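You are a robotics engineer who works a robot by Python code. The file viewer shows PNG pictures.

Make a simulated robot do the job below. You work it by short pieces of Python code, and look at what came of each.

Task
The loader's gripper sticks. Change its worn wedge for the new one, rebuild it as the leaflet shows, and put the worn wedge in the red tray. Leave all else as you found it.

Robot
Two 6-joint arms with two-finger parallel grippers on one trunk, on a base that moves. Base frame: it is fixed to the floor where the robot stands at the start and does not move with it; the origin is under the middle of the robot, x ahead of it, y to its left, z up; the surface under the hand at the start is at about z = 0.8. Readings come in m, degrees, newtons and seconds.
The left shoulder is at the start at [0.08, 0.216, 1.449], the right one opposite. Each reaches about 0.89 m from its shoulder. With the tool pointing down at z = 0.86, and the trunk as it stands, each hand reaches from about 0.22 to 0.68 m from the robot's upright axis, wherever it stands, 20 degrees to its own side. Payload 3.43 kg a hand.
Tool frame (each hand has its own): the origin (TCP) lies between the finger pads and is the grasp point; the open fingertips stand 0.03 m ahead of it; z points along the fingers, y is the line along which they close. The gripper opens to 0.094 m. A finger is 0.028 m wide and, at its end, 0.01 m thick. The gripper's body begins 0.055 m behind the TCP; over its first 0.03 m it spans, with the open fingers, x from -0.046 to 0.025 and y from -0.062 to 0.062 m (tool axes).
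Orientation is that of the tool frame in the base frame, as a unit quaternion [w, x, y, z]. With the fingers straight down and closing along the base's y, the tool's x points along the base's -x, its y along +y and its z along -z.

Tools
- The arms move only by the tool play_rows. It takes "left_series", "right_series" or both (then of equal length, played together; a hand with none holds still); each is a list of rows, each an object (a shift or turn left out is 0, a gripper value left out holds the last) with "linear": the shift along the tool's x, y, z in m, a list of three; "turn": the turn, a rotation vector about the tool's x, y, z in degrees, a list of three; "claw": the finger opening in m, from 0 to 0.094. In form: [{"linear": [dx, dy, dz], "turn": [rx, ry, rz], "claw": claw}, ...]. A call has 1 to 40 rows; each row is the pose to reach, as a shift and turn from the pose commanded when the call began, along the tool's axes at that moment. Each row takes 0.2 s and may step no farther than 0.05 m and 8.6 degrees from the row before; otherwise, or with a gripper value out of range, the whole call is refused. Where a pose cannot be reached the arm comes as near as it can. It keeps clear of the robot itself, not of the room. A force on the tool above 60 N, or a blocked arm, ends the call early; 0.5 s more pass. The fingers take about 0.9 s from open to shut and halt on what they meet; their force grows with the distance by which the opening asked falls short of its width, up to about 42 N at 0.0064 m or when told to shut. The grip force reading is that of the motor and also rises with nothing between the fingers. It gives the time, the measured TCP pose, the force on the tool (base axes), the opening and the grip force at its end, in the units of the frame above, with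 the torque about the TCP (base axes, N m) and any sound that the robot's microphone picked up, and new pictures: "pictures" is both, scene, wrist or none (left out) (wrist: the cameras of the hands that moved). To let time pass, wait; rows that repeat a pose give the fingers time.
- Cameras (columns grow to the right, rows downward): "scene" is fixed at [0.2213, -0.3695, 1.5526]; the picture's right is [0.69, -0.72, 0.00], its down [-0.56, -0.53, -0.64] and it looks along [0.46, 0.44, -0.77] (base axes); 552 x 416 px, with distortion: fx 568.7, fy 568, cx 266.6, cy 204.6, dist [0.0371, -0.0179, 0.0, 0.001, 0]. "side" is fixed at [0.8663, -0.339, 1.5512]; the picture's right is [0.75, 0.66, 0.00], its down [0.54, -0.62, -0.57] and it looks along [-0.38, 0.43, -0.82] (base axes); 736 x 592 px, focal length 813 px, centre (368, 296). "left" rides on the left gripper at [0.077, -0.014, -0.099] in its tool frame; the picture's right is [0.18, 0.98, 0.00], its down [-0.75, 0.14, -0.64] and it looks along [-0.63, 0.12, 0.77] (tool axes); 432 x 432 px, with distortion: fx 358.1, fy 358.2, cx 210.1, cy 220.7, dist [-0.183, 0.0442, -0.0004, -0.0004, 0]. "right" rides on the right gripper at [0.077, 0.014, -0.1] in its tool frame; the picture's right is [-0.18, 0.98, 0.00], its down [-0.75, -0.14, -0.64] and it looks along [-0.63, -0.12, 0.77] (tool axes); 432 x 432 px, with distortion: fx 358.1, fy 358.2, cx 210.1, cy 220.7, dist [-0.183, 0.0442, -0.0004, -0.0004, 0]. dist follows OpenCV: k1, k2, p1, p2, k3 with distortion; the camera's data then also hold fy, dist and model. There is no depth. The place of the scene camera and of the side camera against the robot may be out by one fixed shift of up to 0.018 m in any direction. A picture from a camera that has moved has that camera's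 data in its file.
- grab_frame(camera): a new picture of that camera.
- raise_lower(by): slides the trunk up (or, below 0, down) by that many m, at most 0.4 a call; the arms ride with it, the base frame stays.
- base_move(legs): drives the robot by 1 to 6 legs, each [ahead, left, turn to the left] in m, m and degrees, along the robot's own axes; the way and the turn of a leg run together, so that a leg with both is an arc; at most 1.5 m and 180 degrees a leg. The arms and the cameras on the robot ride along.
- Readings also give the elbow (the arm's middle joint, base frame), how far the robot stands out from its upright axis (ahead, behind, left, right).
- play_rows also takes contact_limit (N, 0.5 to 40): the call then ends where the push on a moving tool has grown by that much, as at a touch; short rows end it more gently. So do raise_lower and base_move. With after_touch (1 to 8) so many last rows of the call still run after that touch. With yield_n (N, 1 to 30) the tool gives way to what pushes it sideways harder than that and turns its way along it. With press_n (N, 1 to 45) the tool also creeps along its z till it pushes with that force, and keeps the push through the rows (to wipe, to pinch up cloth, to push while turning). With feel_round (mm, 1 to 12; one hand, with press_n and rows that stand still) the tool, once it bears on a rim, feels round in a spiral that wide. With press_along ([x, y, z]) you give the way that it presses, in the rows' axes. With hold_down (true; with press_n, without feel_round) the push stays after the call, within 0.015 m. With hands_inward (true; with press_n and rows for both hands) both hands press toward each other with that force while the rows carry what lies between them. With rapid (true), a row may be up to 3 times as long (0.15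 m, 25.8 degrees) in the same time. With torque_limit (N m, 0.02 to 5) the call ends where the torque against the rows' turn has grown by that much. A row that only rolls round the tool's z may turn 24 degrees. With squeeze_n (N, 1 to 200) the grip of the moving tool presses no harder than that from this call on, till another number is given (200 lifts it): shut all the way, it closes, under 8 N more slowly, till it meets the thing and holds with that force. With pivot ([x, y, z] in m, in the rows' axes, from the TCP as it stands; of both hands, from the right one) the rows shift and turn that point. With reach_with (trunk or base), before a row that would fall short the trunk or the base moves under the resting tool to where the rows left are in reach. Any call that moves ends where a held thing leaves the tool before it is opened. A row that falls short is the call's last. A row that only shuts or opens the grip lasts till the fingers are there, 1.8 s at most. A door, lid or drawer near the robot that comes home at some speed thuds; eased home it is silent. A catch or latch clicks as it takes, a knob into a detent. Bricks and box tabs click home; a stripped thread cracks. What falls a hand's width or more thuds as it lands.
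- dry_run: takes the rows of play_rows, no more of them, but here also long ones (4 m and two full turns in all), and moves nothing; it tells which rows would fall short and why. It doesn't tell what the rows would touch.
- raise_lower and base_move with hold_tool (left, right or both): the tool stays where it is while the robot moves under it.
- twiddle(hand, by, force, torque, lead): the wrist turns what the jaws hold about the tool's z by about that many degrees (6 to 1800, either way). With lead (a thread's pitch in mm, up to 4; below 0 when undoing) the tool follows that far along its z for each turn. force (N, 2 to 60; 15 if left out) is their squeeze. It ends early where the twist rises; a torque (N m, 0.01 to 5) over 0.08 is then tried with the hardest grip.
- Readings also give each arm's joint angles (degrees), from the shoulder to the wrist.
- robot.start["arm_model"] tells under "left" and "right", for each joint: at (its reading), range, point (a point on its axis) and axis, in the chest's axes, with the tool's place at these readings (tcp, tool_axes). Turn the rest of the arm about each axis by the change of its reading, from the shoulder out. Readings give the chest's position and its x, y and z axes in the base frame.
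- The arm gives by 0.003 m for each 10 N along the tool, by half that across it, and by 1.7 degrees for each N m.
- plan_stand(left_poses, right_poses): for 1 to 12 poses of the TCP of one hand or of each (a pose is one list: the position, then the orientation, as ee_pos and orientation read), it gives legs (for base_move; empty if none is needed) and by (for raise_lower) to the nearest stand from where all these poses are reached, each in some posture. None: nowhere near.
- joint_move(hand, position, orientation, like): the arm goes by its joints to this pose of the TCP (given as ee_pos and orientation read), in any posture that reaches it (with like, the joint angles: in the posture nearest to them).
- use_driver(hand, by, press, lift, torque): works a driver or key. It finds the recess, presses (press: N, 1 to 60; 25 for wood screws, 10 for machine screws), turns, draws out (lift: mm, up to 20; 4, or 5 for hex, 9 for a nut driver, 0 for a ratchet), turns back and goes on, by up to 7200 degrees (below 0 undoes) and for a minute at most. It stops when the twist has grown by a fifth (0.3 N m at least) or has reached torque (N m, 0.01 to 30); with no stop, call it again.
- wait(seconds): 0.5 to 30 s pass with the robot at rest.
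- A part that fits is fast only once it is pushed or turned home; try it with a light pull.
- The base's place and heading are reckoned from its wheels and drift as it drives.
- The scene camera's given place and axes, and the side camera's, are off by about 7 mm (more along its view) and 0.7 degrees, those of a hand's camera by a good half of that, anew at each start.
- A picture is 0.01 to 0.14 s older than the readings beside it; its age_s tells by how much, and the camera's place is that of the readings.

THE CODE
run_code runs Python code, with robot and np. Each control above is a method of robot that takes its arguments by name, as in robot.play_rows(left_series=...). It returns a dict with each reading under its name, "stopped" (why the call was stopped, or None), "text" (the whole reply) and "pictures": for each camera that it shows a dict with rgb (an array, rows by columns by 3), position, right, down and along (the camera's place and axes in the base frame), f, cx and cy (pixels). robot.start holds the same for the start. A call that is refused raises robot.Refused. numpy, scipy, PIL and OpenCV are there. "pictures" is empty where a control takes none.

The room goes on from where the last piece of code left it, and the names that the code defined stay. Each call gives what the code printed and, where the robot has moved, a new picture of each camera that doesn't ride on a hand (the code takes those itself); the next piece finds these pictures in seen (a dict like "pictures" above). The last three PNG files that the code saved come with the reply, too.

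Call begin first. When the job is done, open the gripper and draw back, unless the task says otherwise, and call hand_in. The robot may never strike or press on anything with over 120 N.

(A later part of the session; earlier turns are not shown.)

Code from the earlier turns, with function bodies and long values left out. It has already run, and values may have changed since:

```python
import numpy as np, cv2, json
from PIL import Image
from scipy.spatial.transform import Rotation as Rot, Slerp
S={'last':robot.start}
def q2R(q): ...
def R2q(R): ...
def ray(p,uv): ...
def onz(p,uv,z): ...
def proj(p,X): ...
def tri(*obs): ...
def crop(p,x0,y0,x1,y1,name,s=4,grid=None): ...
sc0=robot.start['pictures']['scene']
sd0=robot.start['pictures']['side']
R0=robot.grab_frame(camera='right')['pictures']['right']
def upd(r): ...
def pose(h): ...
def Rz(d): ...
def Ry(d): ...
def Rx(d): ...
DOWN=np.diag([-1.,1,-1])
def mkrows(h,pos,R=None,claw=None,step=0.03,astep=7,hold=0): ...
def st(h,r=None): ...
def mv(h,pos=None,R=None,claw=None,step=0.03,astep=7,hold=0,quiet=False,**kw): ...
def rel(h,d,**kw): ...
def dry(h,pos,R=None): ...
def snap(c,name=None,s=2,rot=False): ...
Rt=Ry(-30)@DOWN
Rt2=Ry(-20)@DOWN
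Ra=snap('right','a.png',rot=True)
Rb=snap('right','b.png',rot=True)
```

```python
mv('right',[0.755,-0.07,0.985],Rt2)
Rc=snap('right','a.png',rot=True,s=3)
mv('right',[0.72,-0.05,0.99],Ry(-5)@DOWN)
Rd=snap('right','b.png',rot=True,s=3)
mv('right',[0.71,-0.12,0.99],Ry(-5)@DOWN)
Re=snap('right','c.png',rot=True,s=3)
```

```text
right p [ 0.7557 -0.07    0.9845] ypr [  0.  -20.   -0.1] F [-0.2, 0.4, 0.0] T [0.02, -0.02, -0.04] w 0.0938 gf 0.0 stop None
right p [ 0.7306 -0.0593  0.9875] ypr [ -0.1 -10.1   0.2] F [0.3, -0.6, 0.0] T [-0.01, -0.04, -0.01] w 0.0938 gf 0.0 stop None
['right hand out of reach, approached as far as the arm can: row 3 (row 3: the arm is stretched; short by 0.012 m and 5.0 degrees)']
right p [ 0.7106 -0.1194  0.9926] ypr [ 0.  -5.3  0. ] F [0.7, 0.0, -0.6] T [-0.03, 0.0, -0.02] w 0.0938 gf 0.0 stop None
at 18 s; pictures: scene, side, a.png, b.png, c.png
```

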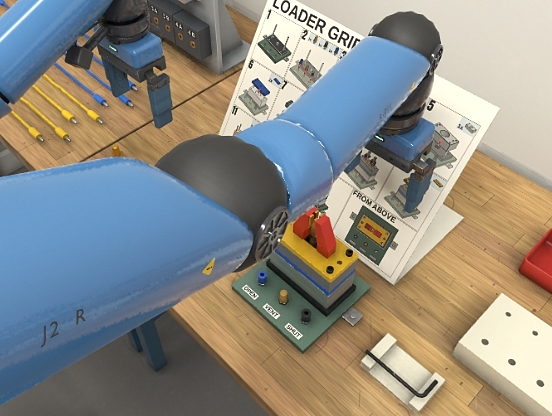

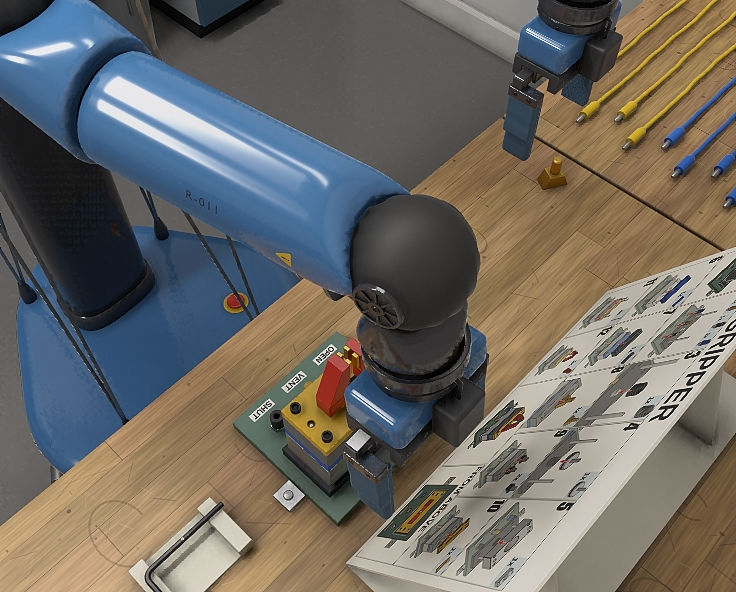

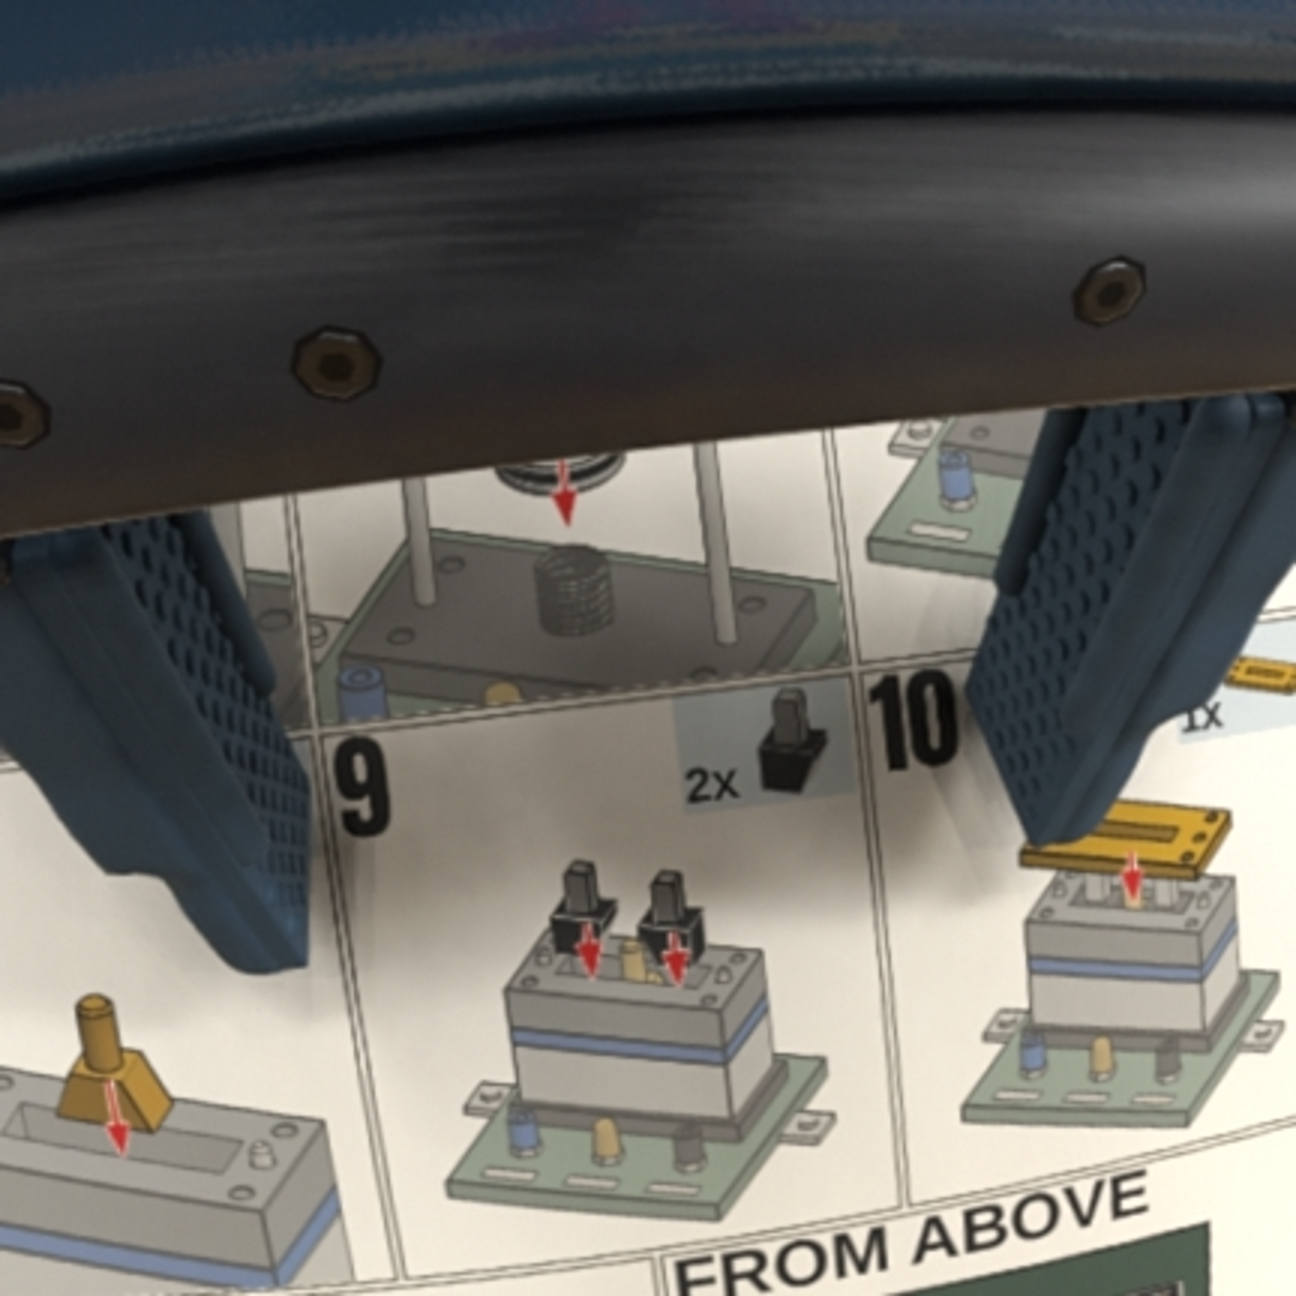

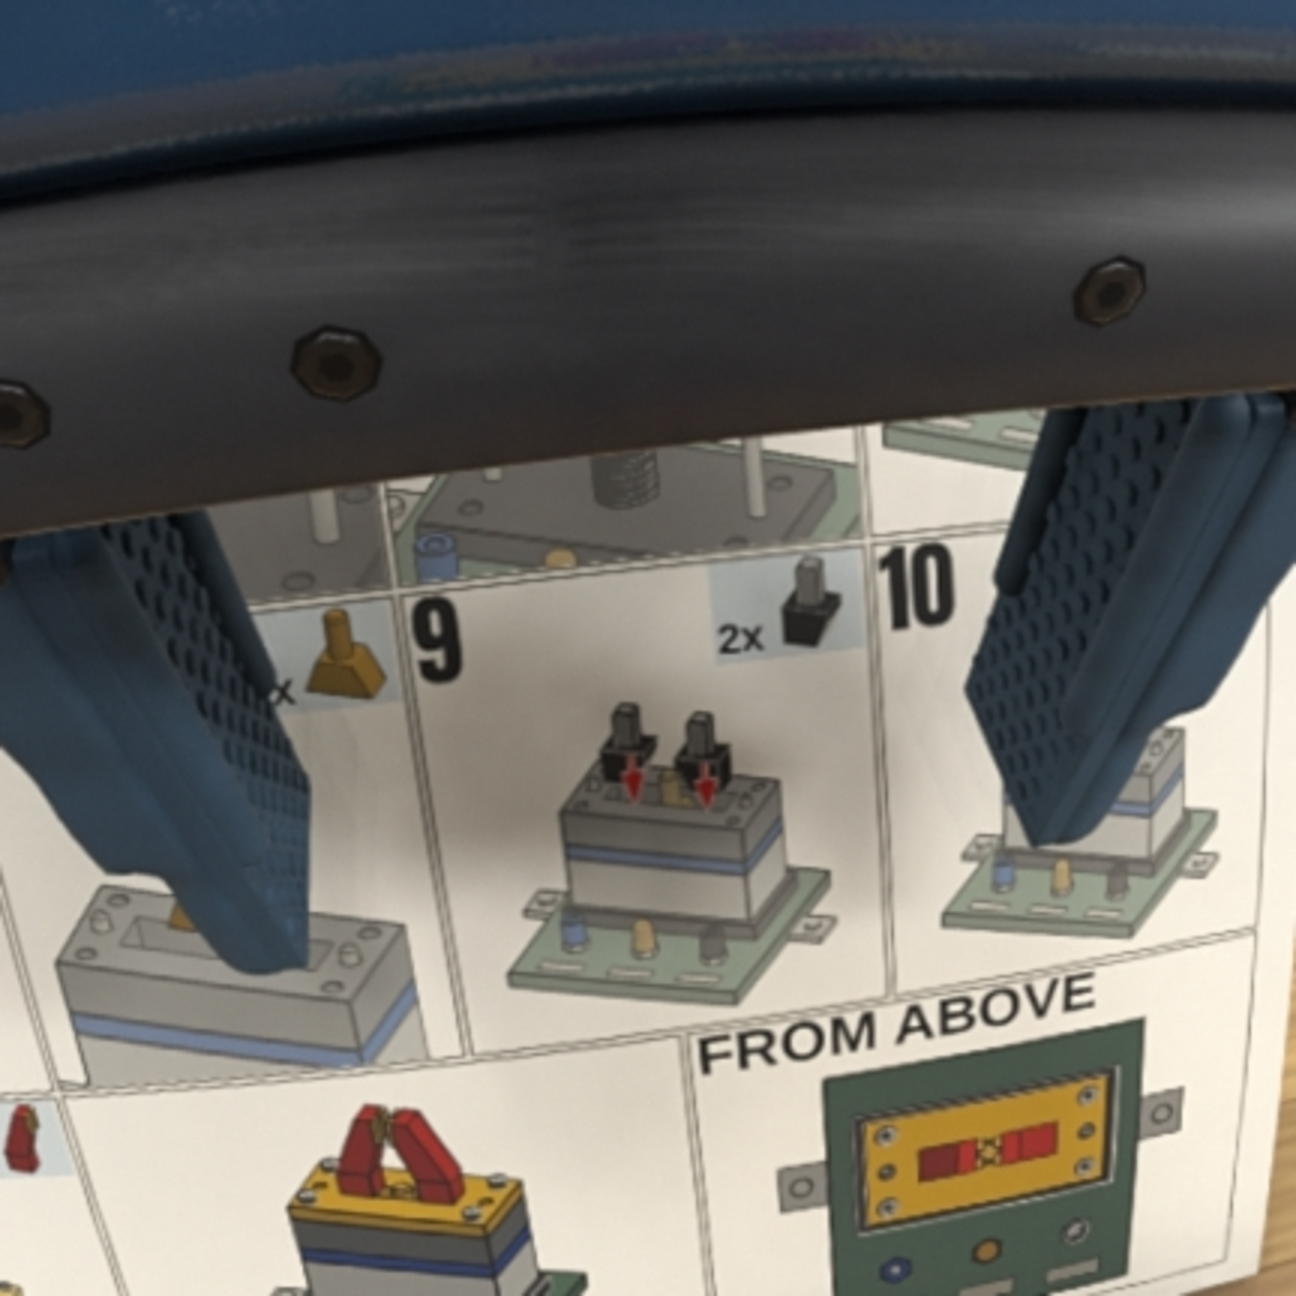

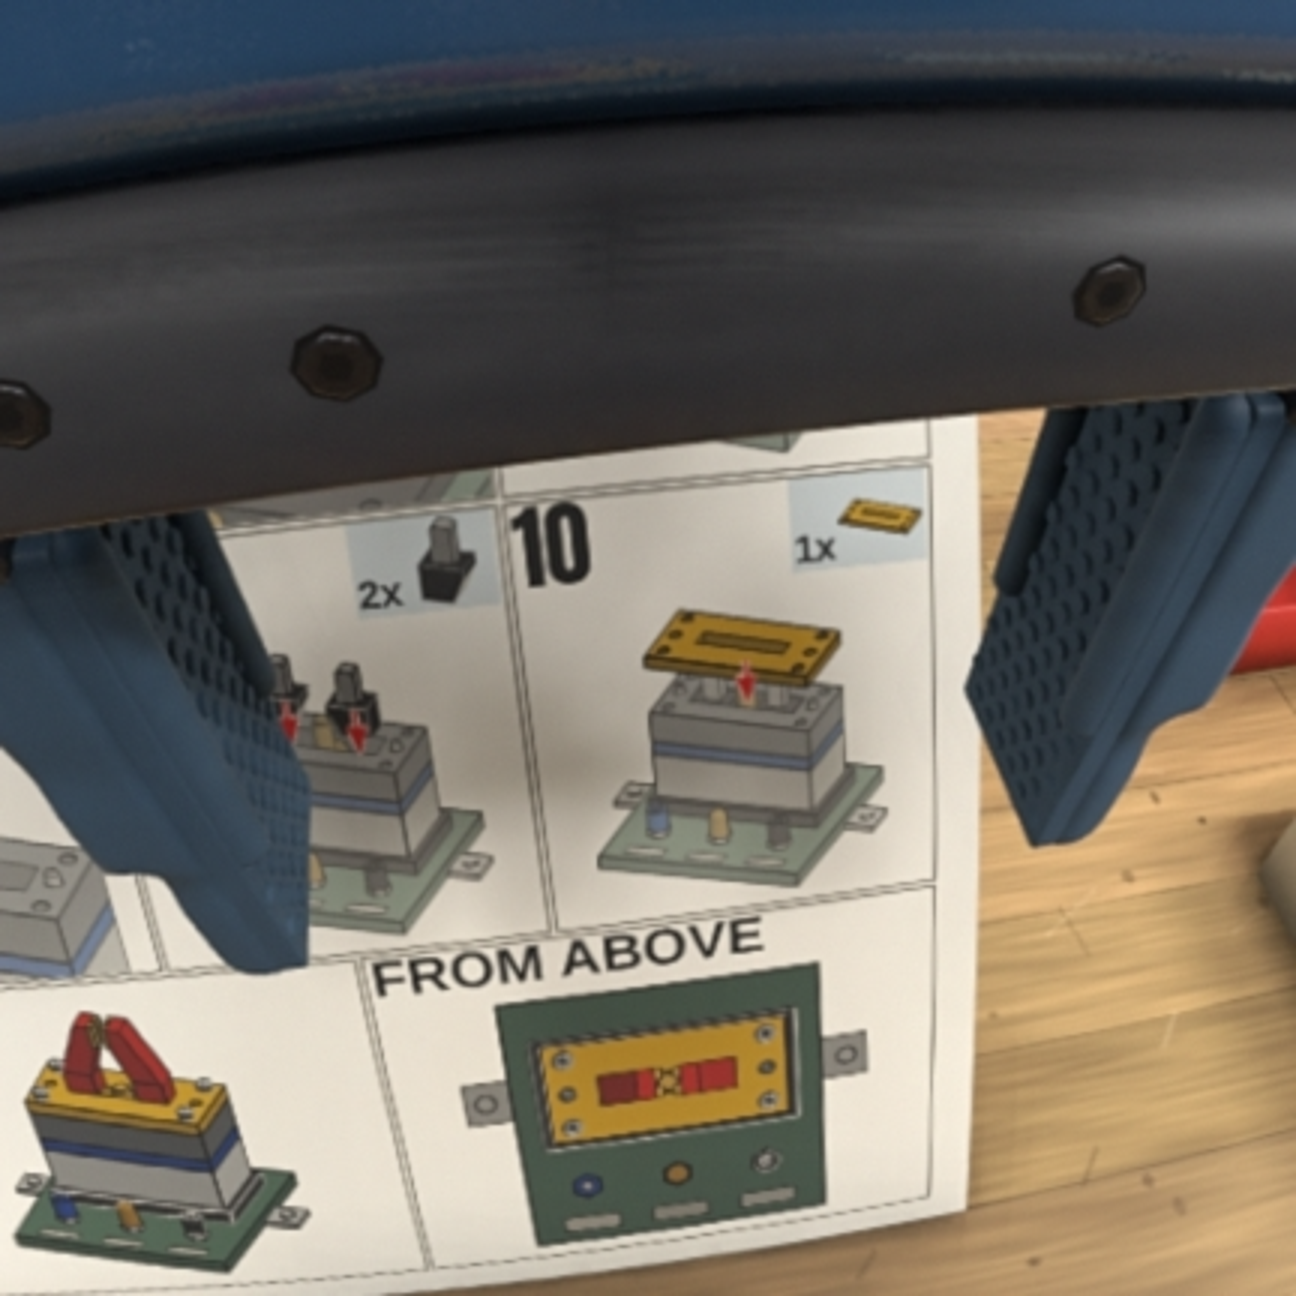

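```python
V=[]  # calibrated views of right cam
def view(h,name=None,rot=True,s=2):
    upd(robot.wait(seconds=0.5))
    p=snap(h,name,s=s,rot=rot); p['tp'],p['tR']=pose(h); p['hand']=h; V.append(p); print('view',len(V)-1); return p
mv('right',[0.62,-0.12,1.04],DOWN)
mv('right',[0.57,-0.08,1.02],DOWN)
view('right','a.png')
mv('right',[0.57,-0.26,1.0],DOWN)
mv('right',[0.55,-0.26,0.9],DOWN)
view('right','b.png')
mv('right',[0.62,-0.40,0.97],DOWN)
view('right','c.png')
print(S['last']['text'])
```

```text
right p [ 0.6195 -0.1192  1.04  ] ypr [-0.   0.1 -0.1] F [0.4, 0.3, 0.1] T [0.0, -0.02, -0.02] w 0.0938 gf 0.1 stop None
right p [ 0.5694 -0.0815  1.0183] ypr [-0.   0.1 -0.2] F [0.5, 0.5, -0.2] T [0.0, -0.04, -0.01] w 0.0938 gf 0.1 stop None
view 0
right p [ 0.5702 -0.2603  0.9993] ypr [ 0.   0.  -0.1] F [0.0, 0.2, -0.4] T [-0.04, -0.01, 0.0] w 0.0938 gf 0.2 stop None
right p [ 0.5495 -0.2576  0.9008] ypr [-0.1  0.   0. ] F [0.1, 0.7, 0.3] T [0.02, 0.02, -0.02] w 0.0938 gf 0.1 stop None
view 1
right p [ 0.6222 -0.3998  0.9714] ypr [0. 0. 0.] F [0.9, 0.1, -0.2] T [0.03, 0.0, 0.02] w 0.0938 gf 0.1 stop None
view 2
clock: 26.1
left_ee_pos: [0.5822, 0.2418, 1.0026]
left_orientation: [-0.004, 0.002, 1.0, 0.0]
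left_wrist_force: [0.1, -0.1, -0.3]
left_mean force: [-0.28, 0.14, 0.12]
left_ft_torque: [0.03, 0.03, 0.0]
left_gripper_width: 0.0939
left_gripper_force: 0.0
left_joint angles: [2.9, 25.9, 0.0, 83.1, 0.0, -109.4, -3.2]
left_elbow: [0.2689, 0.2249, 1.1378]
right_ee_pos: [0.6223, -0.3998, 0.9711]
right_orientation: [0.0, 0.0, 1.0, 0.0]
right_wrist_force: [-0.7, 0.3, -0.5]
right_mean force: [-0.12, 0.37, 0.32]
right_ft_torque: [0.0, 0.01, -0.01]
right_gripper_width: 0.0938
right_gripper_force: 0.1
right_joint angles: [18.7, 38.3, 0.0, 56.4, -0.1, -94.6, -18.8]
right_elbow: [0.3224, -0.3006, 1.1863]
trunk travel left (down, up): [-0.78, 0.06]
robot x, y, heading: [-0.0021, 0.0001, -0.2]
stands out: [0.672, 0.332, 0.304, 0.462]
chest position: [0.0008, 0.0006, 1.4483]
chest axes: [[1.0, 0.0, -0.0003], [0.0, 1.0, 0.0001], [0.0003, -0.0001, 1.0]]
at 26 s; pictures: scene, side, a.png, b.png, c.png
```

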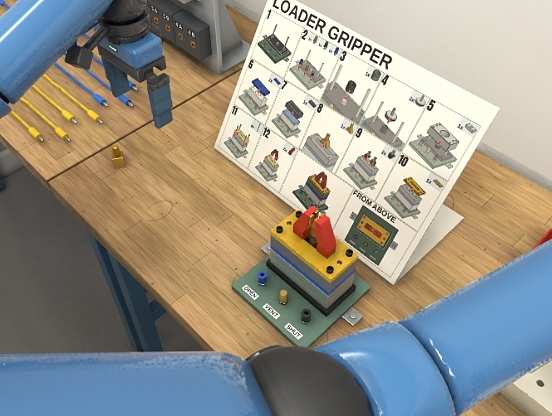

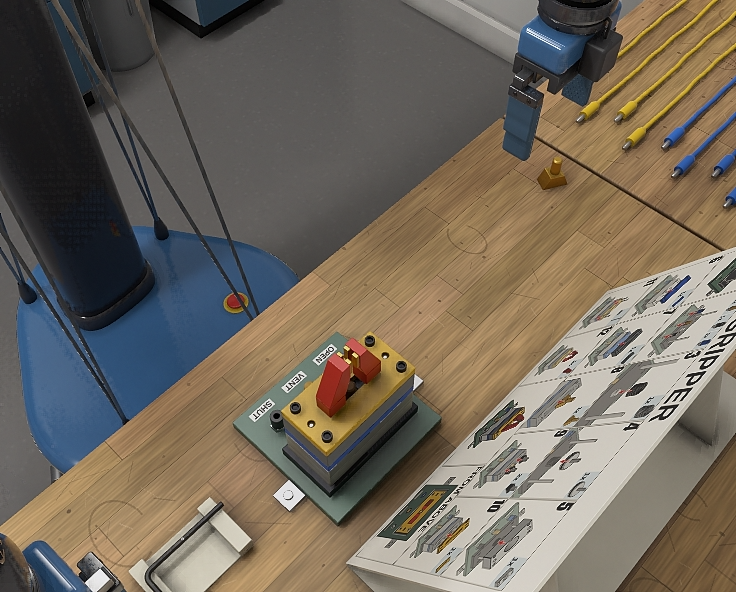

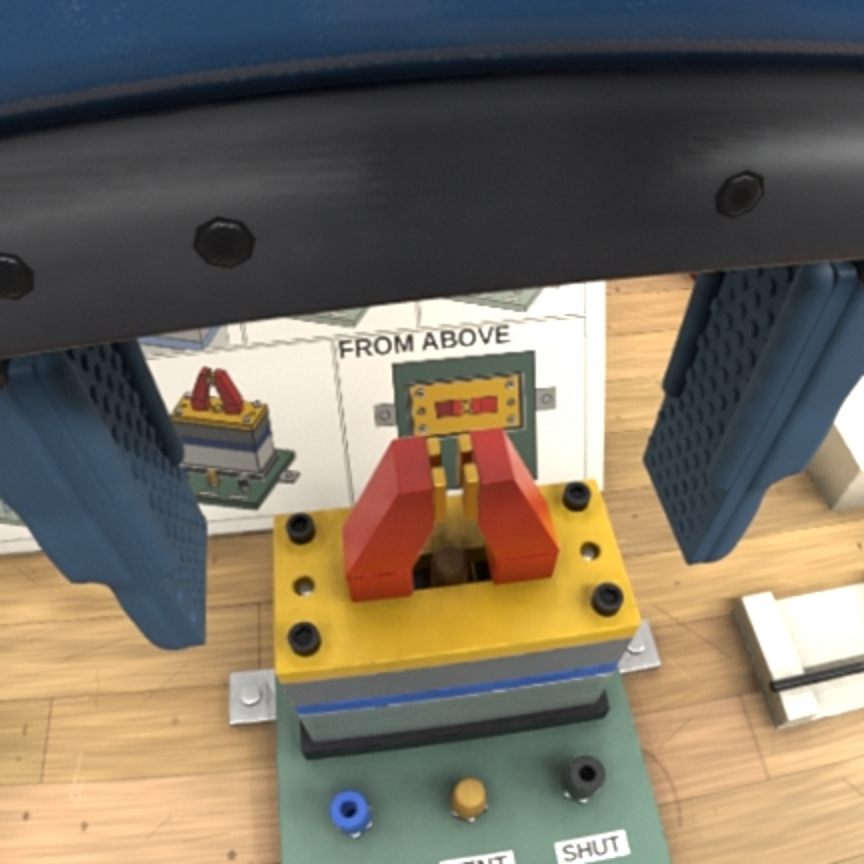

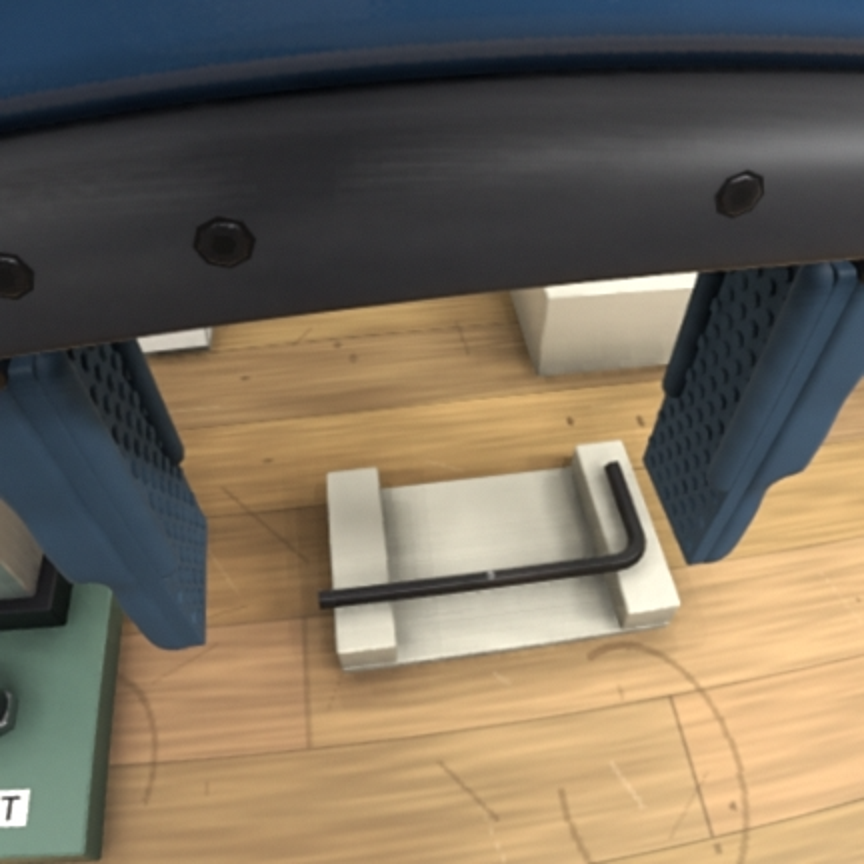

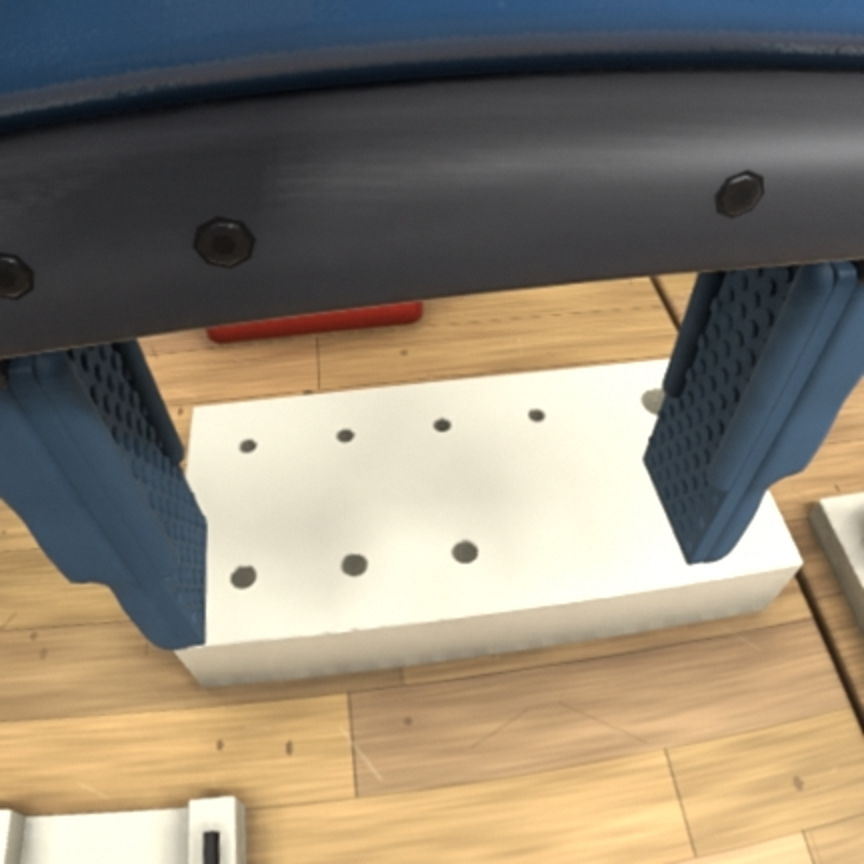

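```python
def U(x,y,s=2): # coords in rotated, upscaled picture -> raw pixel
    return (431-((x+0.5)/s-0.5),431-((y+0.5)/s-0.5))
print('edge',onz(sc0,(50,181),0.795),onz(sc0,(215,358),0.795),onz(sd0,(505,118),0.795),onz(sd0,(0,525),0.795))
print('leg foot',onz(sc0,(157,370),0.0),onz(sc0,(133,345),0.0))
print('base front',onz(sd0,(298,278),0.3),onz(sd0,(60,472),0.3))
print('rack holes',tri((V[2],U(248,446)),(Ra,U(625,673))),tri((V[2],U(536,415)),(Ra,U(834,632))),tri((V[2],U(243,577)),(Ra,U(667,776))))
print('tray',tri((Ra,U(520,557)),(Rb,U(735,622))),tri((Ra,U(492,480)),(Rb,U(670,530))))
print('key tip',tri((V[1],U(320,599)),(R0,(273.5,146.5))),'short',tri((V[1],U(612,464)),(R0,(175,190.5)),(V[2],U(211,833))))
for a,b in [((304,636),(370,341)),((300,524),(401,366)),((578,494),(327,436)),((610,598),(295,408))]:
    print('screw',tri((V[0],U(*a)),(sd0,b)))
mv('right',[0.55,-0.5,0.99],Rz(-30)@DOWN)
view('right','a.png')
```

```text
edge [0.4465 0.3809 0.795 ] [ 0.4207 -0.0777  0.795 ] [0.4638 0.3937 0.795 ] [ 0.4318 -0.3734  0.795 ]
leg foot [0.4915 0.3214 0.    ] [0.4916 0.4321 0.    ]
base front [0.163  0.2566 0.3   ] [ 0.1454 -0.2803  0.3   ]
rack holes (array([ 0.7328, -0.3409,  0.8429]), [0.0003, 0.0003]) (array([ 0.7287, -0.4606,  0.8408]), [0.0002, 0.0002]) (array([ 0.6734, -0.3378,  0.8424]), [0.0002, 0.0002])
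tray (array([ 0.8498, -0.317 ,  0.8239]), [0.0026, 0.0026]) (array([ 0.9227, -0.3152,  0.8308]), [0.0061, 0.0061])
key tip (array([ 0.5424, -0.2302,  0.8625]), [0.0002, 0.0002]) short (array([ 0.5921, -0.3191,  0.8232]), [0.0006, 0.0011, 0.0008])
screw (array([ 0.5972, -0.0361,  0.8902]), [0.0038, 0.0038])
screw (array([ 0.6388, -0.039 ,  0.8947]), [0.0032, 0.0032])
screw (array([ 0.6336, -0.1393,  0.8976]), [0.0068, 0.0068])
screw (array([ 0.5919, -0.1379,  0.8959]), [0.0073, 0.0073])
right p [ 0.552  -0.5005  0.9882] ypr [-29.8  -0.1   0.1] F [-0.1, 0.2, -0.1] T [0.03, -0.04, 0.01] w 0.0938 gf 0.0 stop None
view 3
at 28 s; pictures: scene, side, a.png
```

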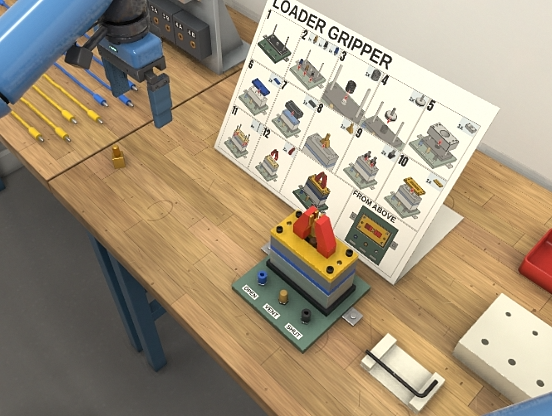

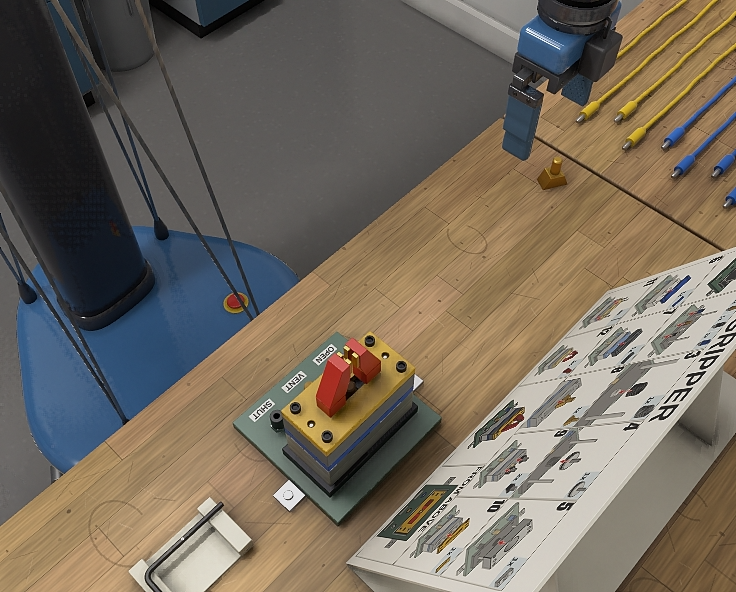

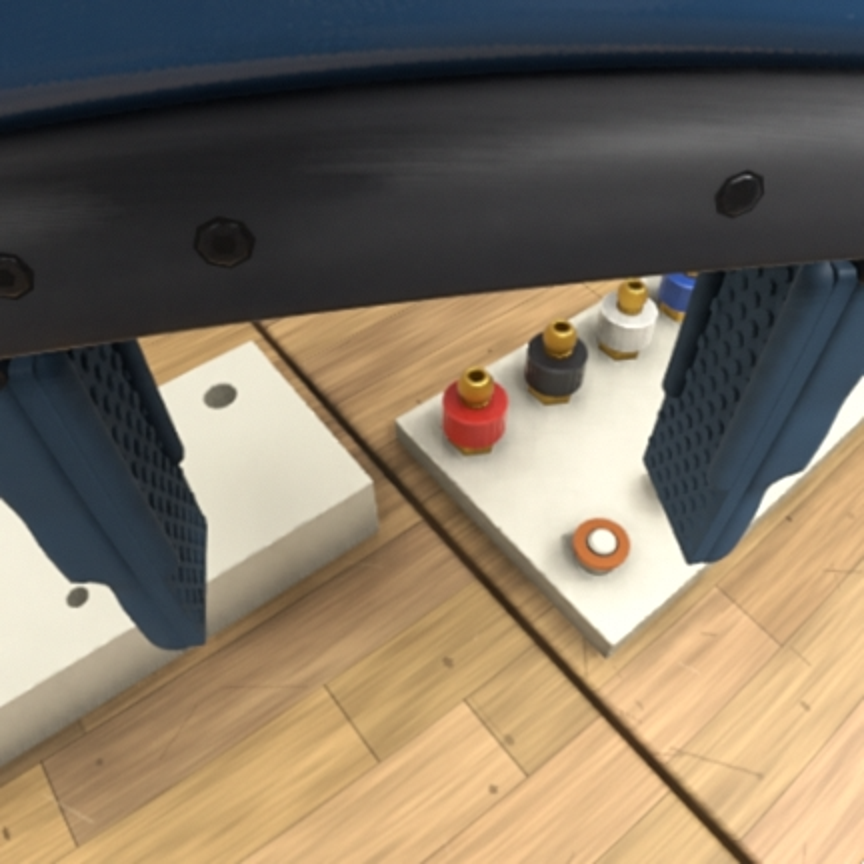

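```python
mv('right',[0.52,-0.33,0.99],DOWN)
r=upd(robot.base_move(legs=[[0.09,-0.07,0]]))
print(r['text'])
print({k:v for k,v in r['pictures']['scene'].items() if k!='rgb'})
```

```text
right p [ 0.5162 -0.3305  0.9924] ypr [ 0.1  0.  -0.1] F [-0.1, 1.0, 0.4] T [-0.01, 0.03, -0.01] w 0.0938 gf 0.1 stop None
clock: 31.7
left_ee_pos: [0.67, 0.1703, 1.0039]
left_orientation: [-0.003, 0.003, 1.0, 0.0]
left_wrist_force: [-0.6, 0.0, -0.1]
left_ft_torque: [0.0, -0.03, -0.01]
left_gripper_width: 0.0939
left_gripper_force: 0.0
left_joint angles: [2.9, 25.9, 0.0, 83.1, 0.0, -109.4, -3.2]
left_elbow: [0.3611, 0.1522, 1.1395]
right_ee_pos: [0.6039, -0.4002, 0.9948]
right_orientation: [0.001, 0.0, 1.0, -0.001]
right_wrist_force: [-0.2, 0.5, 0.3]
right_ft_torque: [0.01, 0.02, 0.01]
right_gripper_width: 0.0938
right_gripper_force: 0.0
right_joint angles: [14.6, 17.3, 0.0, 94.7, 0.0, -112.0, -14.5]
right_elbow: [0.3083, -0.3221, 1.1152]
trunk travel left (down, up): [-0.78, 0.06]
robot x, y, heading: [0.0856, -0.0738, -0.0]
stands out: [0.627, 0.399, 0.368, 0.391]
chest position: [0.0877, -0.072, 1.4482]
chest axes: [[1.0, -0.0009, 0.0016], [0.0009, 1.0, -0.0012], [-0.0016, 0.0012, 1.0]]
{'position': array([ 0.2213, -0.3695,  1.5526]), 'right': array([ 0.6916, -0.7223,  0.    ]), 'down': array([-0.5564, -0.5328, -0.6375]), 'along': array([ 0.4605,  0.4409, -0.7704]), 'f': 568.7, 'cx': 266.6, 'cy': 204.6, 'fy': 568.0, 'dist': array([ 0.0371, -0.0179,  0.    ,  0.001 ,  0.    ]), 'model': 'radial', 'age_s': 0.113}
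at 32 s; pictures: scene, side
```

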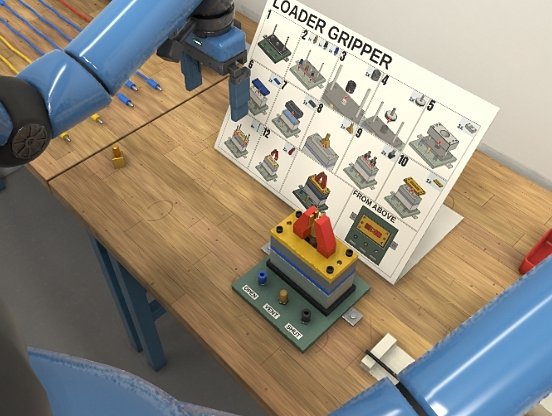

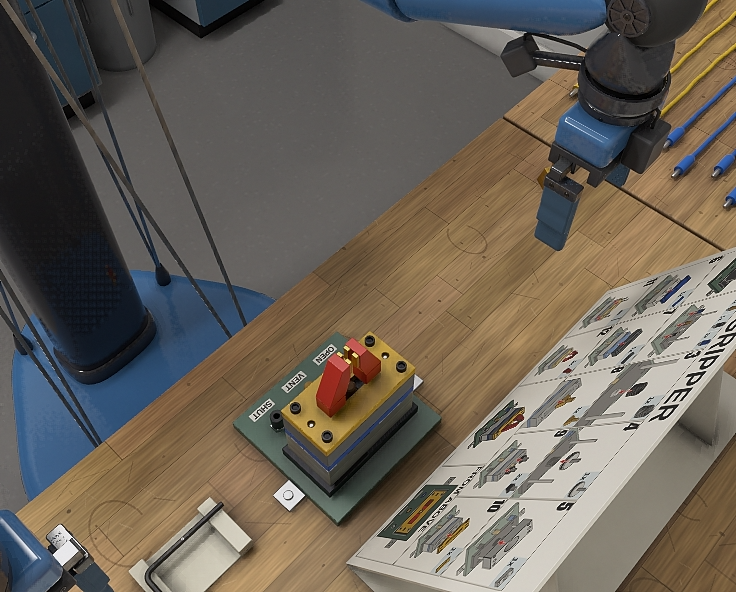

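```python
def camR(p): return np.stack([p['right'],p['down'],p['along']],1)
# nominal camera in tool
CN={'right':(np.mean([v['tR'].T@(v['position']-v['tp']) for v in V],0),Rot.from_matrix([v['tR'].T@camR(v) for v in V]).mean().as_matrix())}
print(CN)
Vold=V; V=[]
def lookpose(h,X,R,d,uv=(210,130)):
    t,Rc=CN[h]; v=np.array([(uv[0]-210)/358,(uv[1]-220)/358,1.]); v/=np.linalg.norm(v)
    return np.array(X)-R@(Rc@v*d+t)
mv('left',[0.60,0.24,1.0],DOWN)
Xr=[0.70,-0.41,0.842]
plan=[(0,0,0,0.24),(0,-15,0,0.19),(45,0,0,0.22),(90,0,0,0.22),(90,0,12,0.19),(0,0,0,0.2),(-45,0,0,0.22),(-90,0,0,0.22),(-90,0,-12,0.2),(-30,-20,10,0.22)]
for yaw,pit,rol,d in plan:
    R=Rx(rol)@Ry(pit)@Rz(yaw)@DOWN; P=lookpose('right',Xr,R,d)
    print(P, robot.dry_run(right_series=mkrows('right',P,R))['text'][:150])
```

```text
{'right': (array([ 0.0769,  0.0146, -0.099 ]), array([[-0.183 , -0.7542, -0.6306],
       [ 0.9831, -0.1392, -0.1188],
       [ 0.0018, -0.6417,  0.767 ]]))}
left p [0.5995 0.239  0.9987] ypr [ 0.2  0.  -0.2] F [-1.1, 0.0, -0.2] T [0.02, 0.01, 0.0] w 0.0939 gf 0.0 stop None
[ 0.6743 -0.4051  0.959 ] every row is in reach
[ 0.6772 -0.4091  0.9104] every row is in reach
[ 0.6855 -0.4198  0.941 ] every row is in reach
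[ 0.6967 -0.4272  0.941 ] every row is in reach
[ 0.6991 -0.4292  0.9115] every row is in reach
[ 0.6914 -0.4083  0.923 ] every row is in reach
[ 0.6902 -0.3955  0.941 ] every row is in reach
[ 0.7033 -0.3928  0.941 ] every row is in reach
[ 0.7017 -0.3847  0.9195] every row is in reach
[ 0.6537 -0.4141  0.9312] every row is in reach
at 33 s; pictures: scene, side
```

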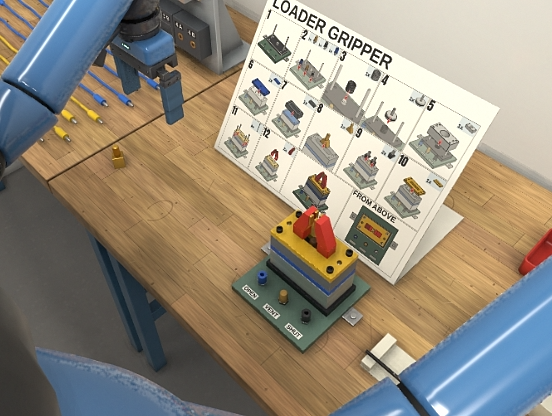

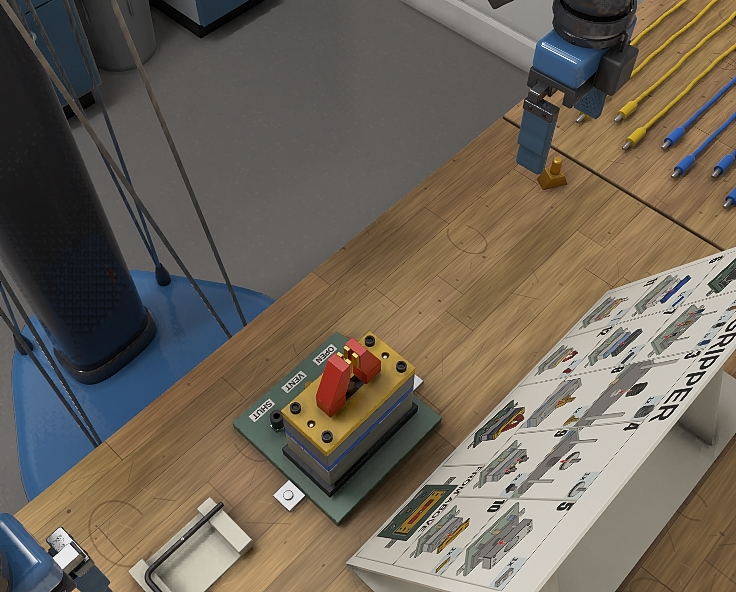

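```python
for yaw,pit,rol,d in plan:
    R=Rx(rol)@Ry(pit)@Rz(yaw)@DOWN; P=lookpose('right',Xr,R,d)
    mv('right',P,R,quiet=True); view('right')
mv('right',[0.66,-0.40,0.97],DOWN)
def sheet(ims,name,cols=4,rot=True):
    ims=[(i['rgb'] if isinstance(i,dict) else i) for i in ims]
    if rot: ims=[i[::-1,::-1] for i in ims]
    while len(ims)%cols: ims.append(np.zeros_like(ims[0]))
    Image.fromarray(np.vstack([np.hstack(ims[i:i+cols]) for i in range(0,len(ims),cols)])).save(name)
sheet(V,'a.png')
```

```text
view 0
view 1
view 2
view 3
view 4
view 5
view 6
view 7
view 8
view 9
right p [ 0.6596 -0.4001  0.9698] ypr [ 0.3  0.1 -0.2] F [0.3, 0.1, -0.1] T [-0.03, -0.04, 0.0] w 0.0938 gf 0.0 stop None
at 56 s; pictures: scene, side, a.png
```

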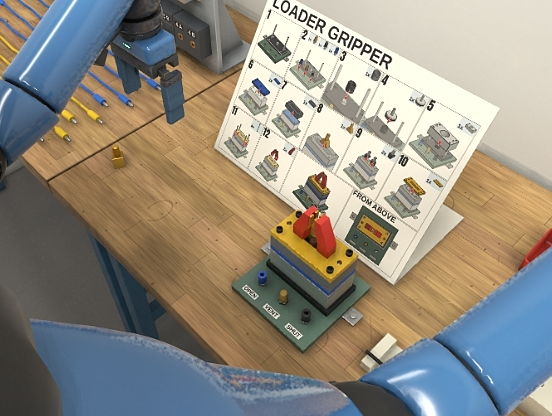

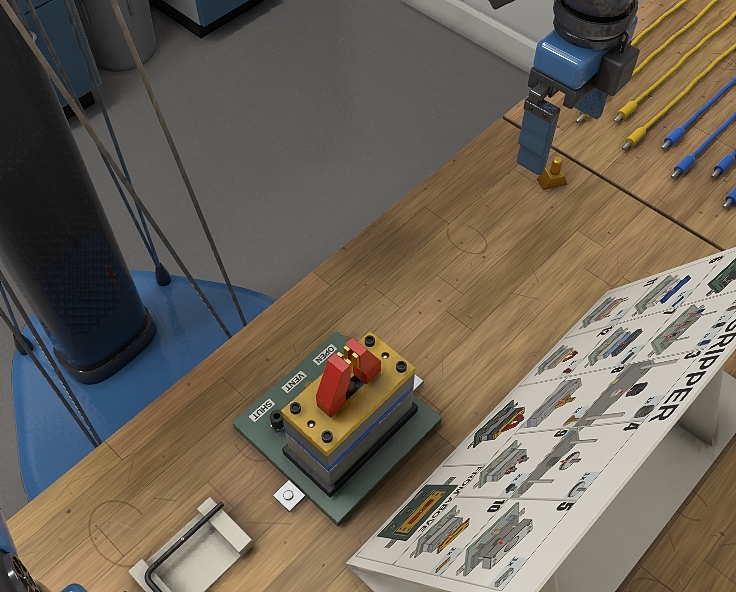

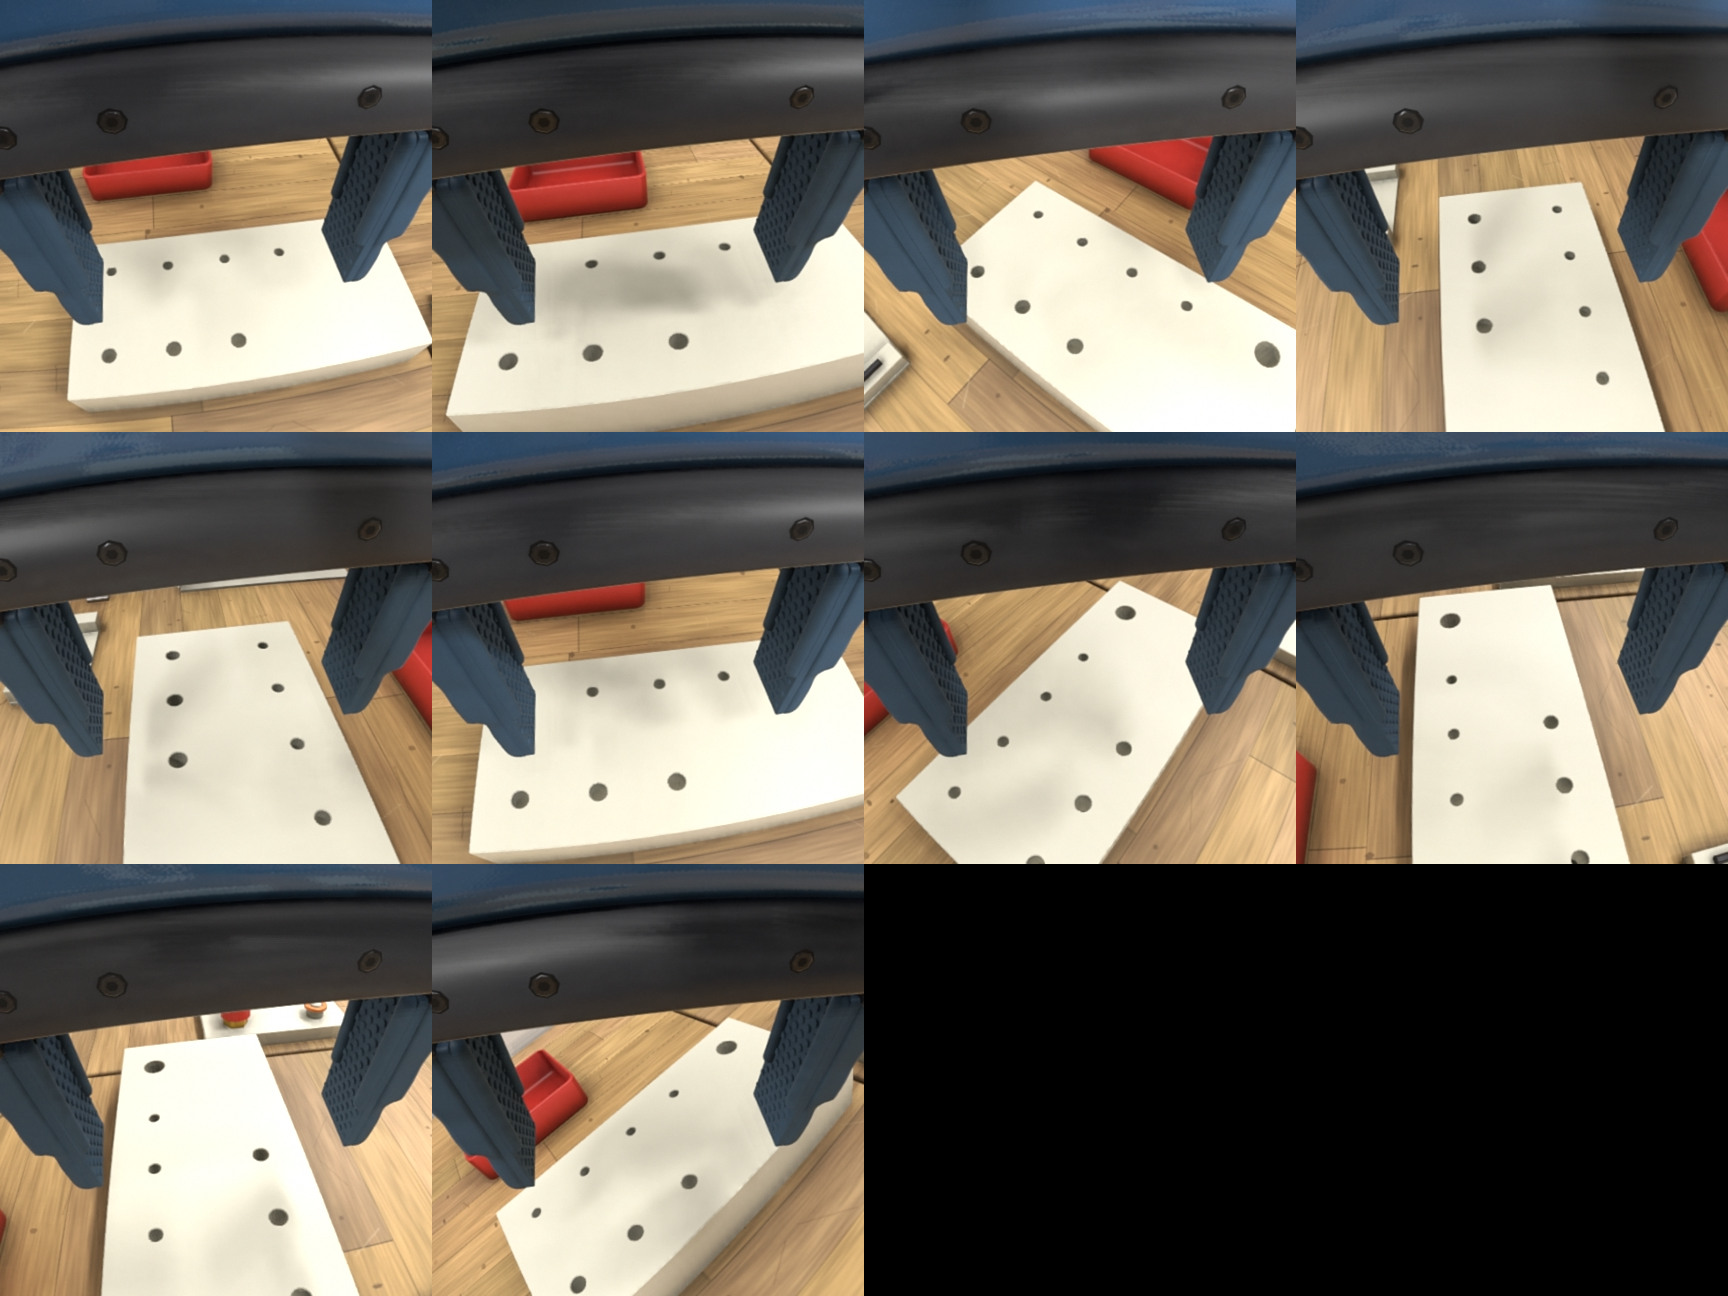

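```python
from scipy import ndimage as ndi
from scipy.optimize import least_squares
H0=np.array([[0.7328,-0.3409],[0.7314,-0.381],[0.730,-0.421],[0.7287,-0.4606],[0.6734,-0.3378],[0.672,-0.378],[0.6707,-0.418],[0.727,-0.515]])
H0=np.c_[H0,np.full(8,0.842)]
def blobs(p):
    g=p['rgb'].astype(float).mean(2)
    bg=ndi.grey_closing(g,size=(35,35))
    m=(g<0.72*bg)&(bg>170)
    lab,n=ndi.label(m); out=[]
    for i in range(1,n+1):
        mm=lab==i; a=mm.sum()
        if a<25 or a>700: continue
        ys,xs=np.nonzero(mm)
        if min(xs.min(),ys.min())<3 or max(xs.max(),ys.max())>428: continue
        ring=ndi.binary_dilation(mm,iterations=4)&~ndi.binary_dilation(mm,iterations=2)
        if g[ring].min()<0.8*np.median(g[ring]): continue
        b=np.median(g[ring]); inner=np.percentile(g[ndi.binary_erosion(mm)],90)
        w=np.clip((b-g)/(b-inner),0,1)*ndi.binary_dilation(mm,iterations=2)
        cy,cx=ndi.center_of_mass(w); out.append((cx,cy,w.sum()))
    return out
obs=[]
for vi,p in enumerate(V):
    for cx,cy,a in blobs(p):
        X=onz(p,(cx,cy),0.842); d=np.linalg.norm(H0-X,axis=1); j=d.argmin()
        if d[j]<0.018: obs.append((vi,j,cx,cy,a))
print(len(obs))
def corr(p,c):
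    Rc=camR(p); q=dict(p); q['position']=np.array(p['position'])+Rc@c[:3]
    R2=Rc@Rot.from_rotvec(c[3:6]).as_matrix(); q['right'],q['down'],q['along']=R2.T; return q
def res(x):
    c=x[:6]; P=x[6:].reshape(-1,3); Q=[corr(p,c) for p in V[:10]]
    return np.concatenate([proj(Q[v],P[j])[0]-(u,w) for v,j,u,w,a in obs]+[c[:3]/0.02,c[3:]/0.03])
x0=np.r_[np.zeros(6),H0.ravel()]
print(np.std(res(x0)))
s=least_squares(res,x0,x_scale=0.001,loss='soft_l1')
print(np.std(s.fun),s.x[:3],np.degrees(s.x[3:6])); HR=s.x[6:].reshape(-1,3); print(HR)
print(np.sqrt(np.diag(np.linalg.inv(s.jac.T@s.jac)))[:9]*np.std(s.fun))
rr=s.fun[:-6].reshape(-1,2)
for vi in range(10): print(vi,rr[[o[0]==vi for o in obs]].mean(0),rr[[o[0]==vi for o in obs]].std(0))
CC={'right':s.x[:6].copy()}
for j in range(8):
    ds=[]
    for v,jj,u,w,a in obs:
        if jj==j:
            q=corr(V[v],CC['right']); e=np.linalg.norm(np.cross(onz(q,(u+1,w),HR[j,2])-onz(q,(u,w),HR[j,2]),onz(q,(u,w+1),HR[j,2])-onz(q,(u,w),HR[j,2])))
            ds.append(2*np.sqrt(a*e/np.pi))
    print(j,np.mean(ds))
```

```text
Traceback (most recent call last):
  File "code13", line 24, in <module>
    for cx,cy,a in blobs(p):
                   ~~~~~^^^
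  File "code13", line 18, in blobs
    b=np.median(g[ring]); inner=np.percentile(g[ndi.binary_erosion(mm)],90)
                                ~~~~~~~~~~~~~^^^^^^^^^^^^^^^^^^^^^^^^^^^^^^
IndexError: index -1 is out of bounds for axis 0 with size 0
at 56 s; pictures: none, as the robot has not moved
```

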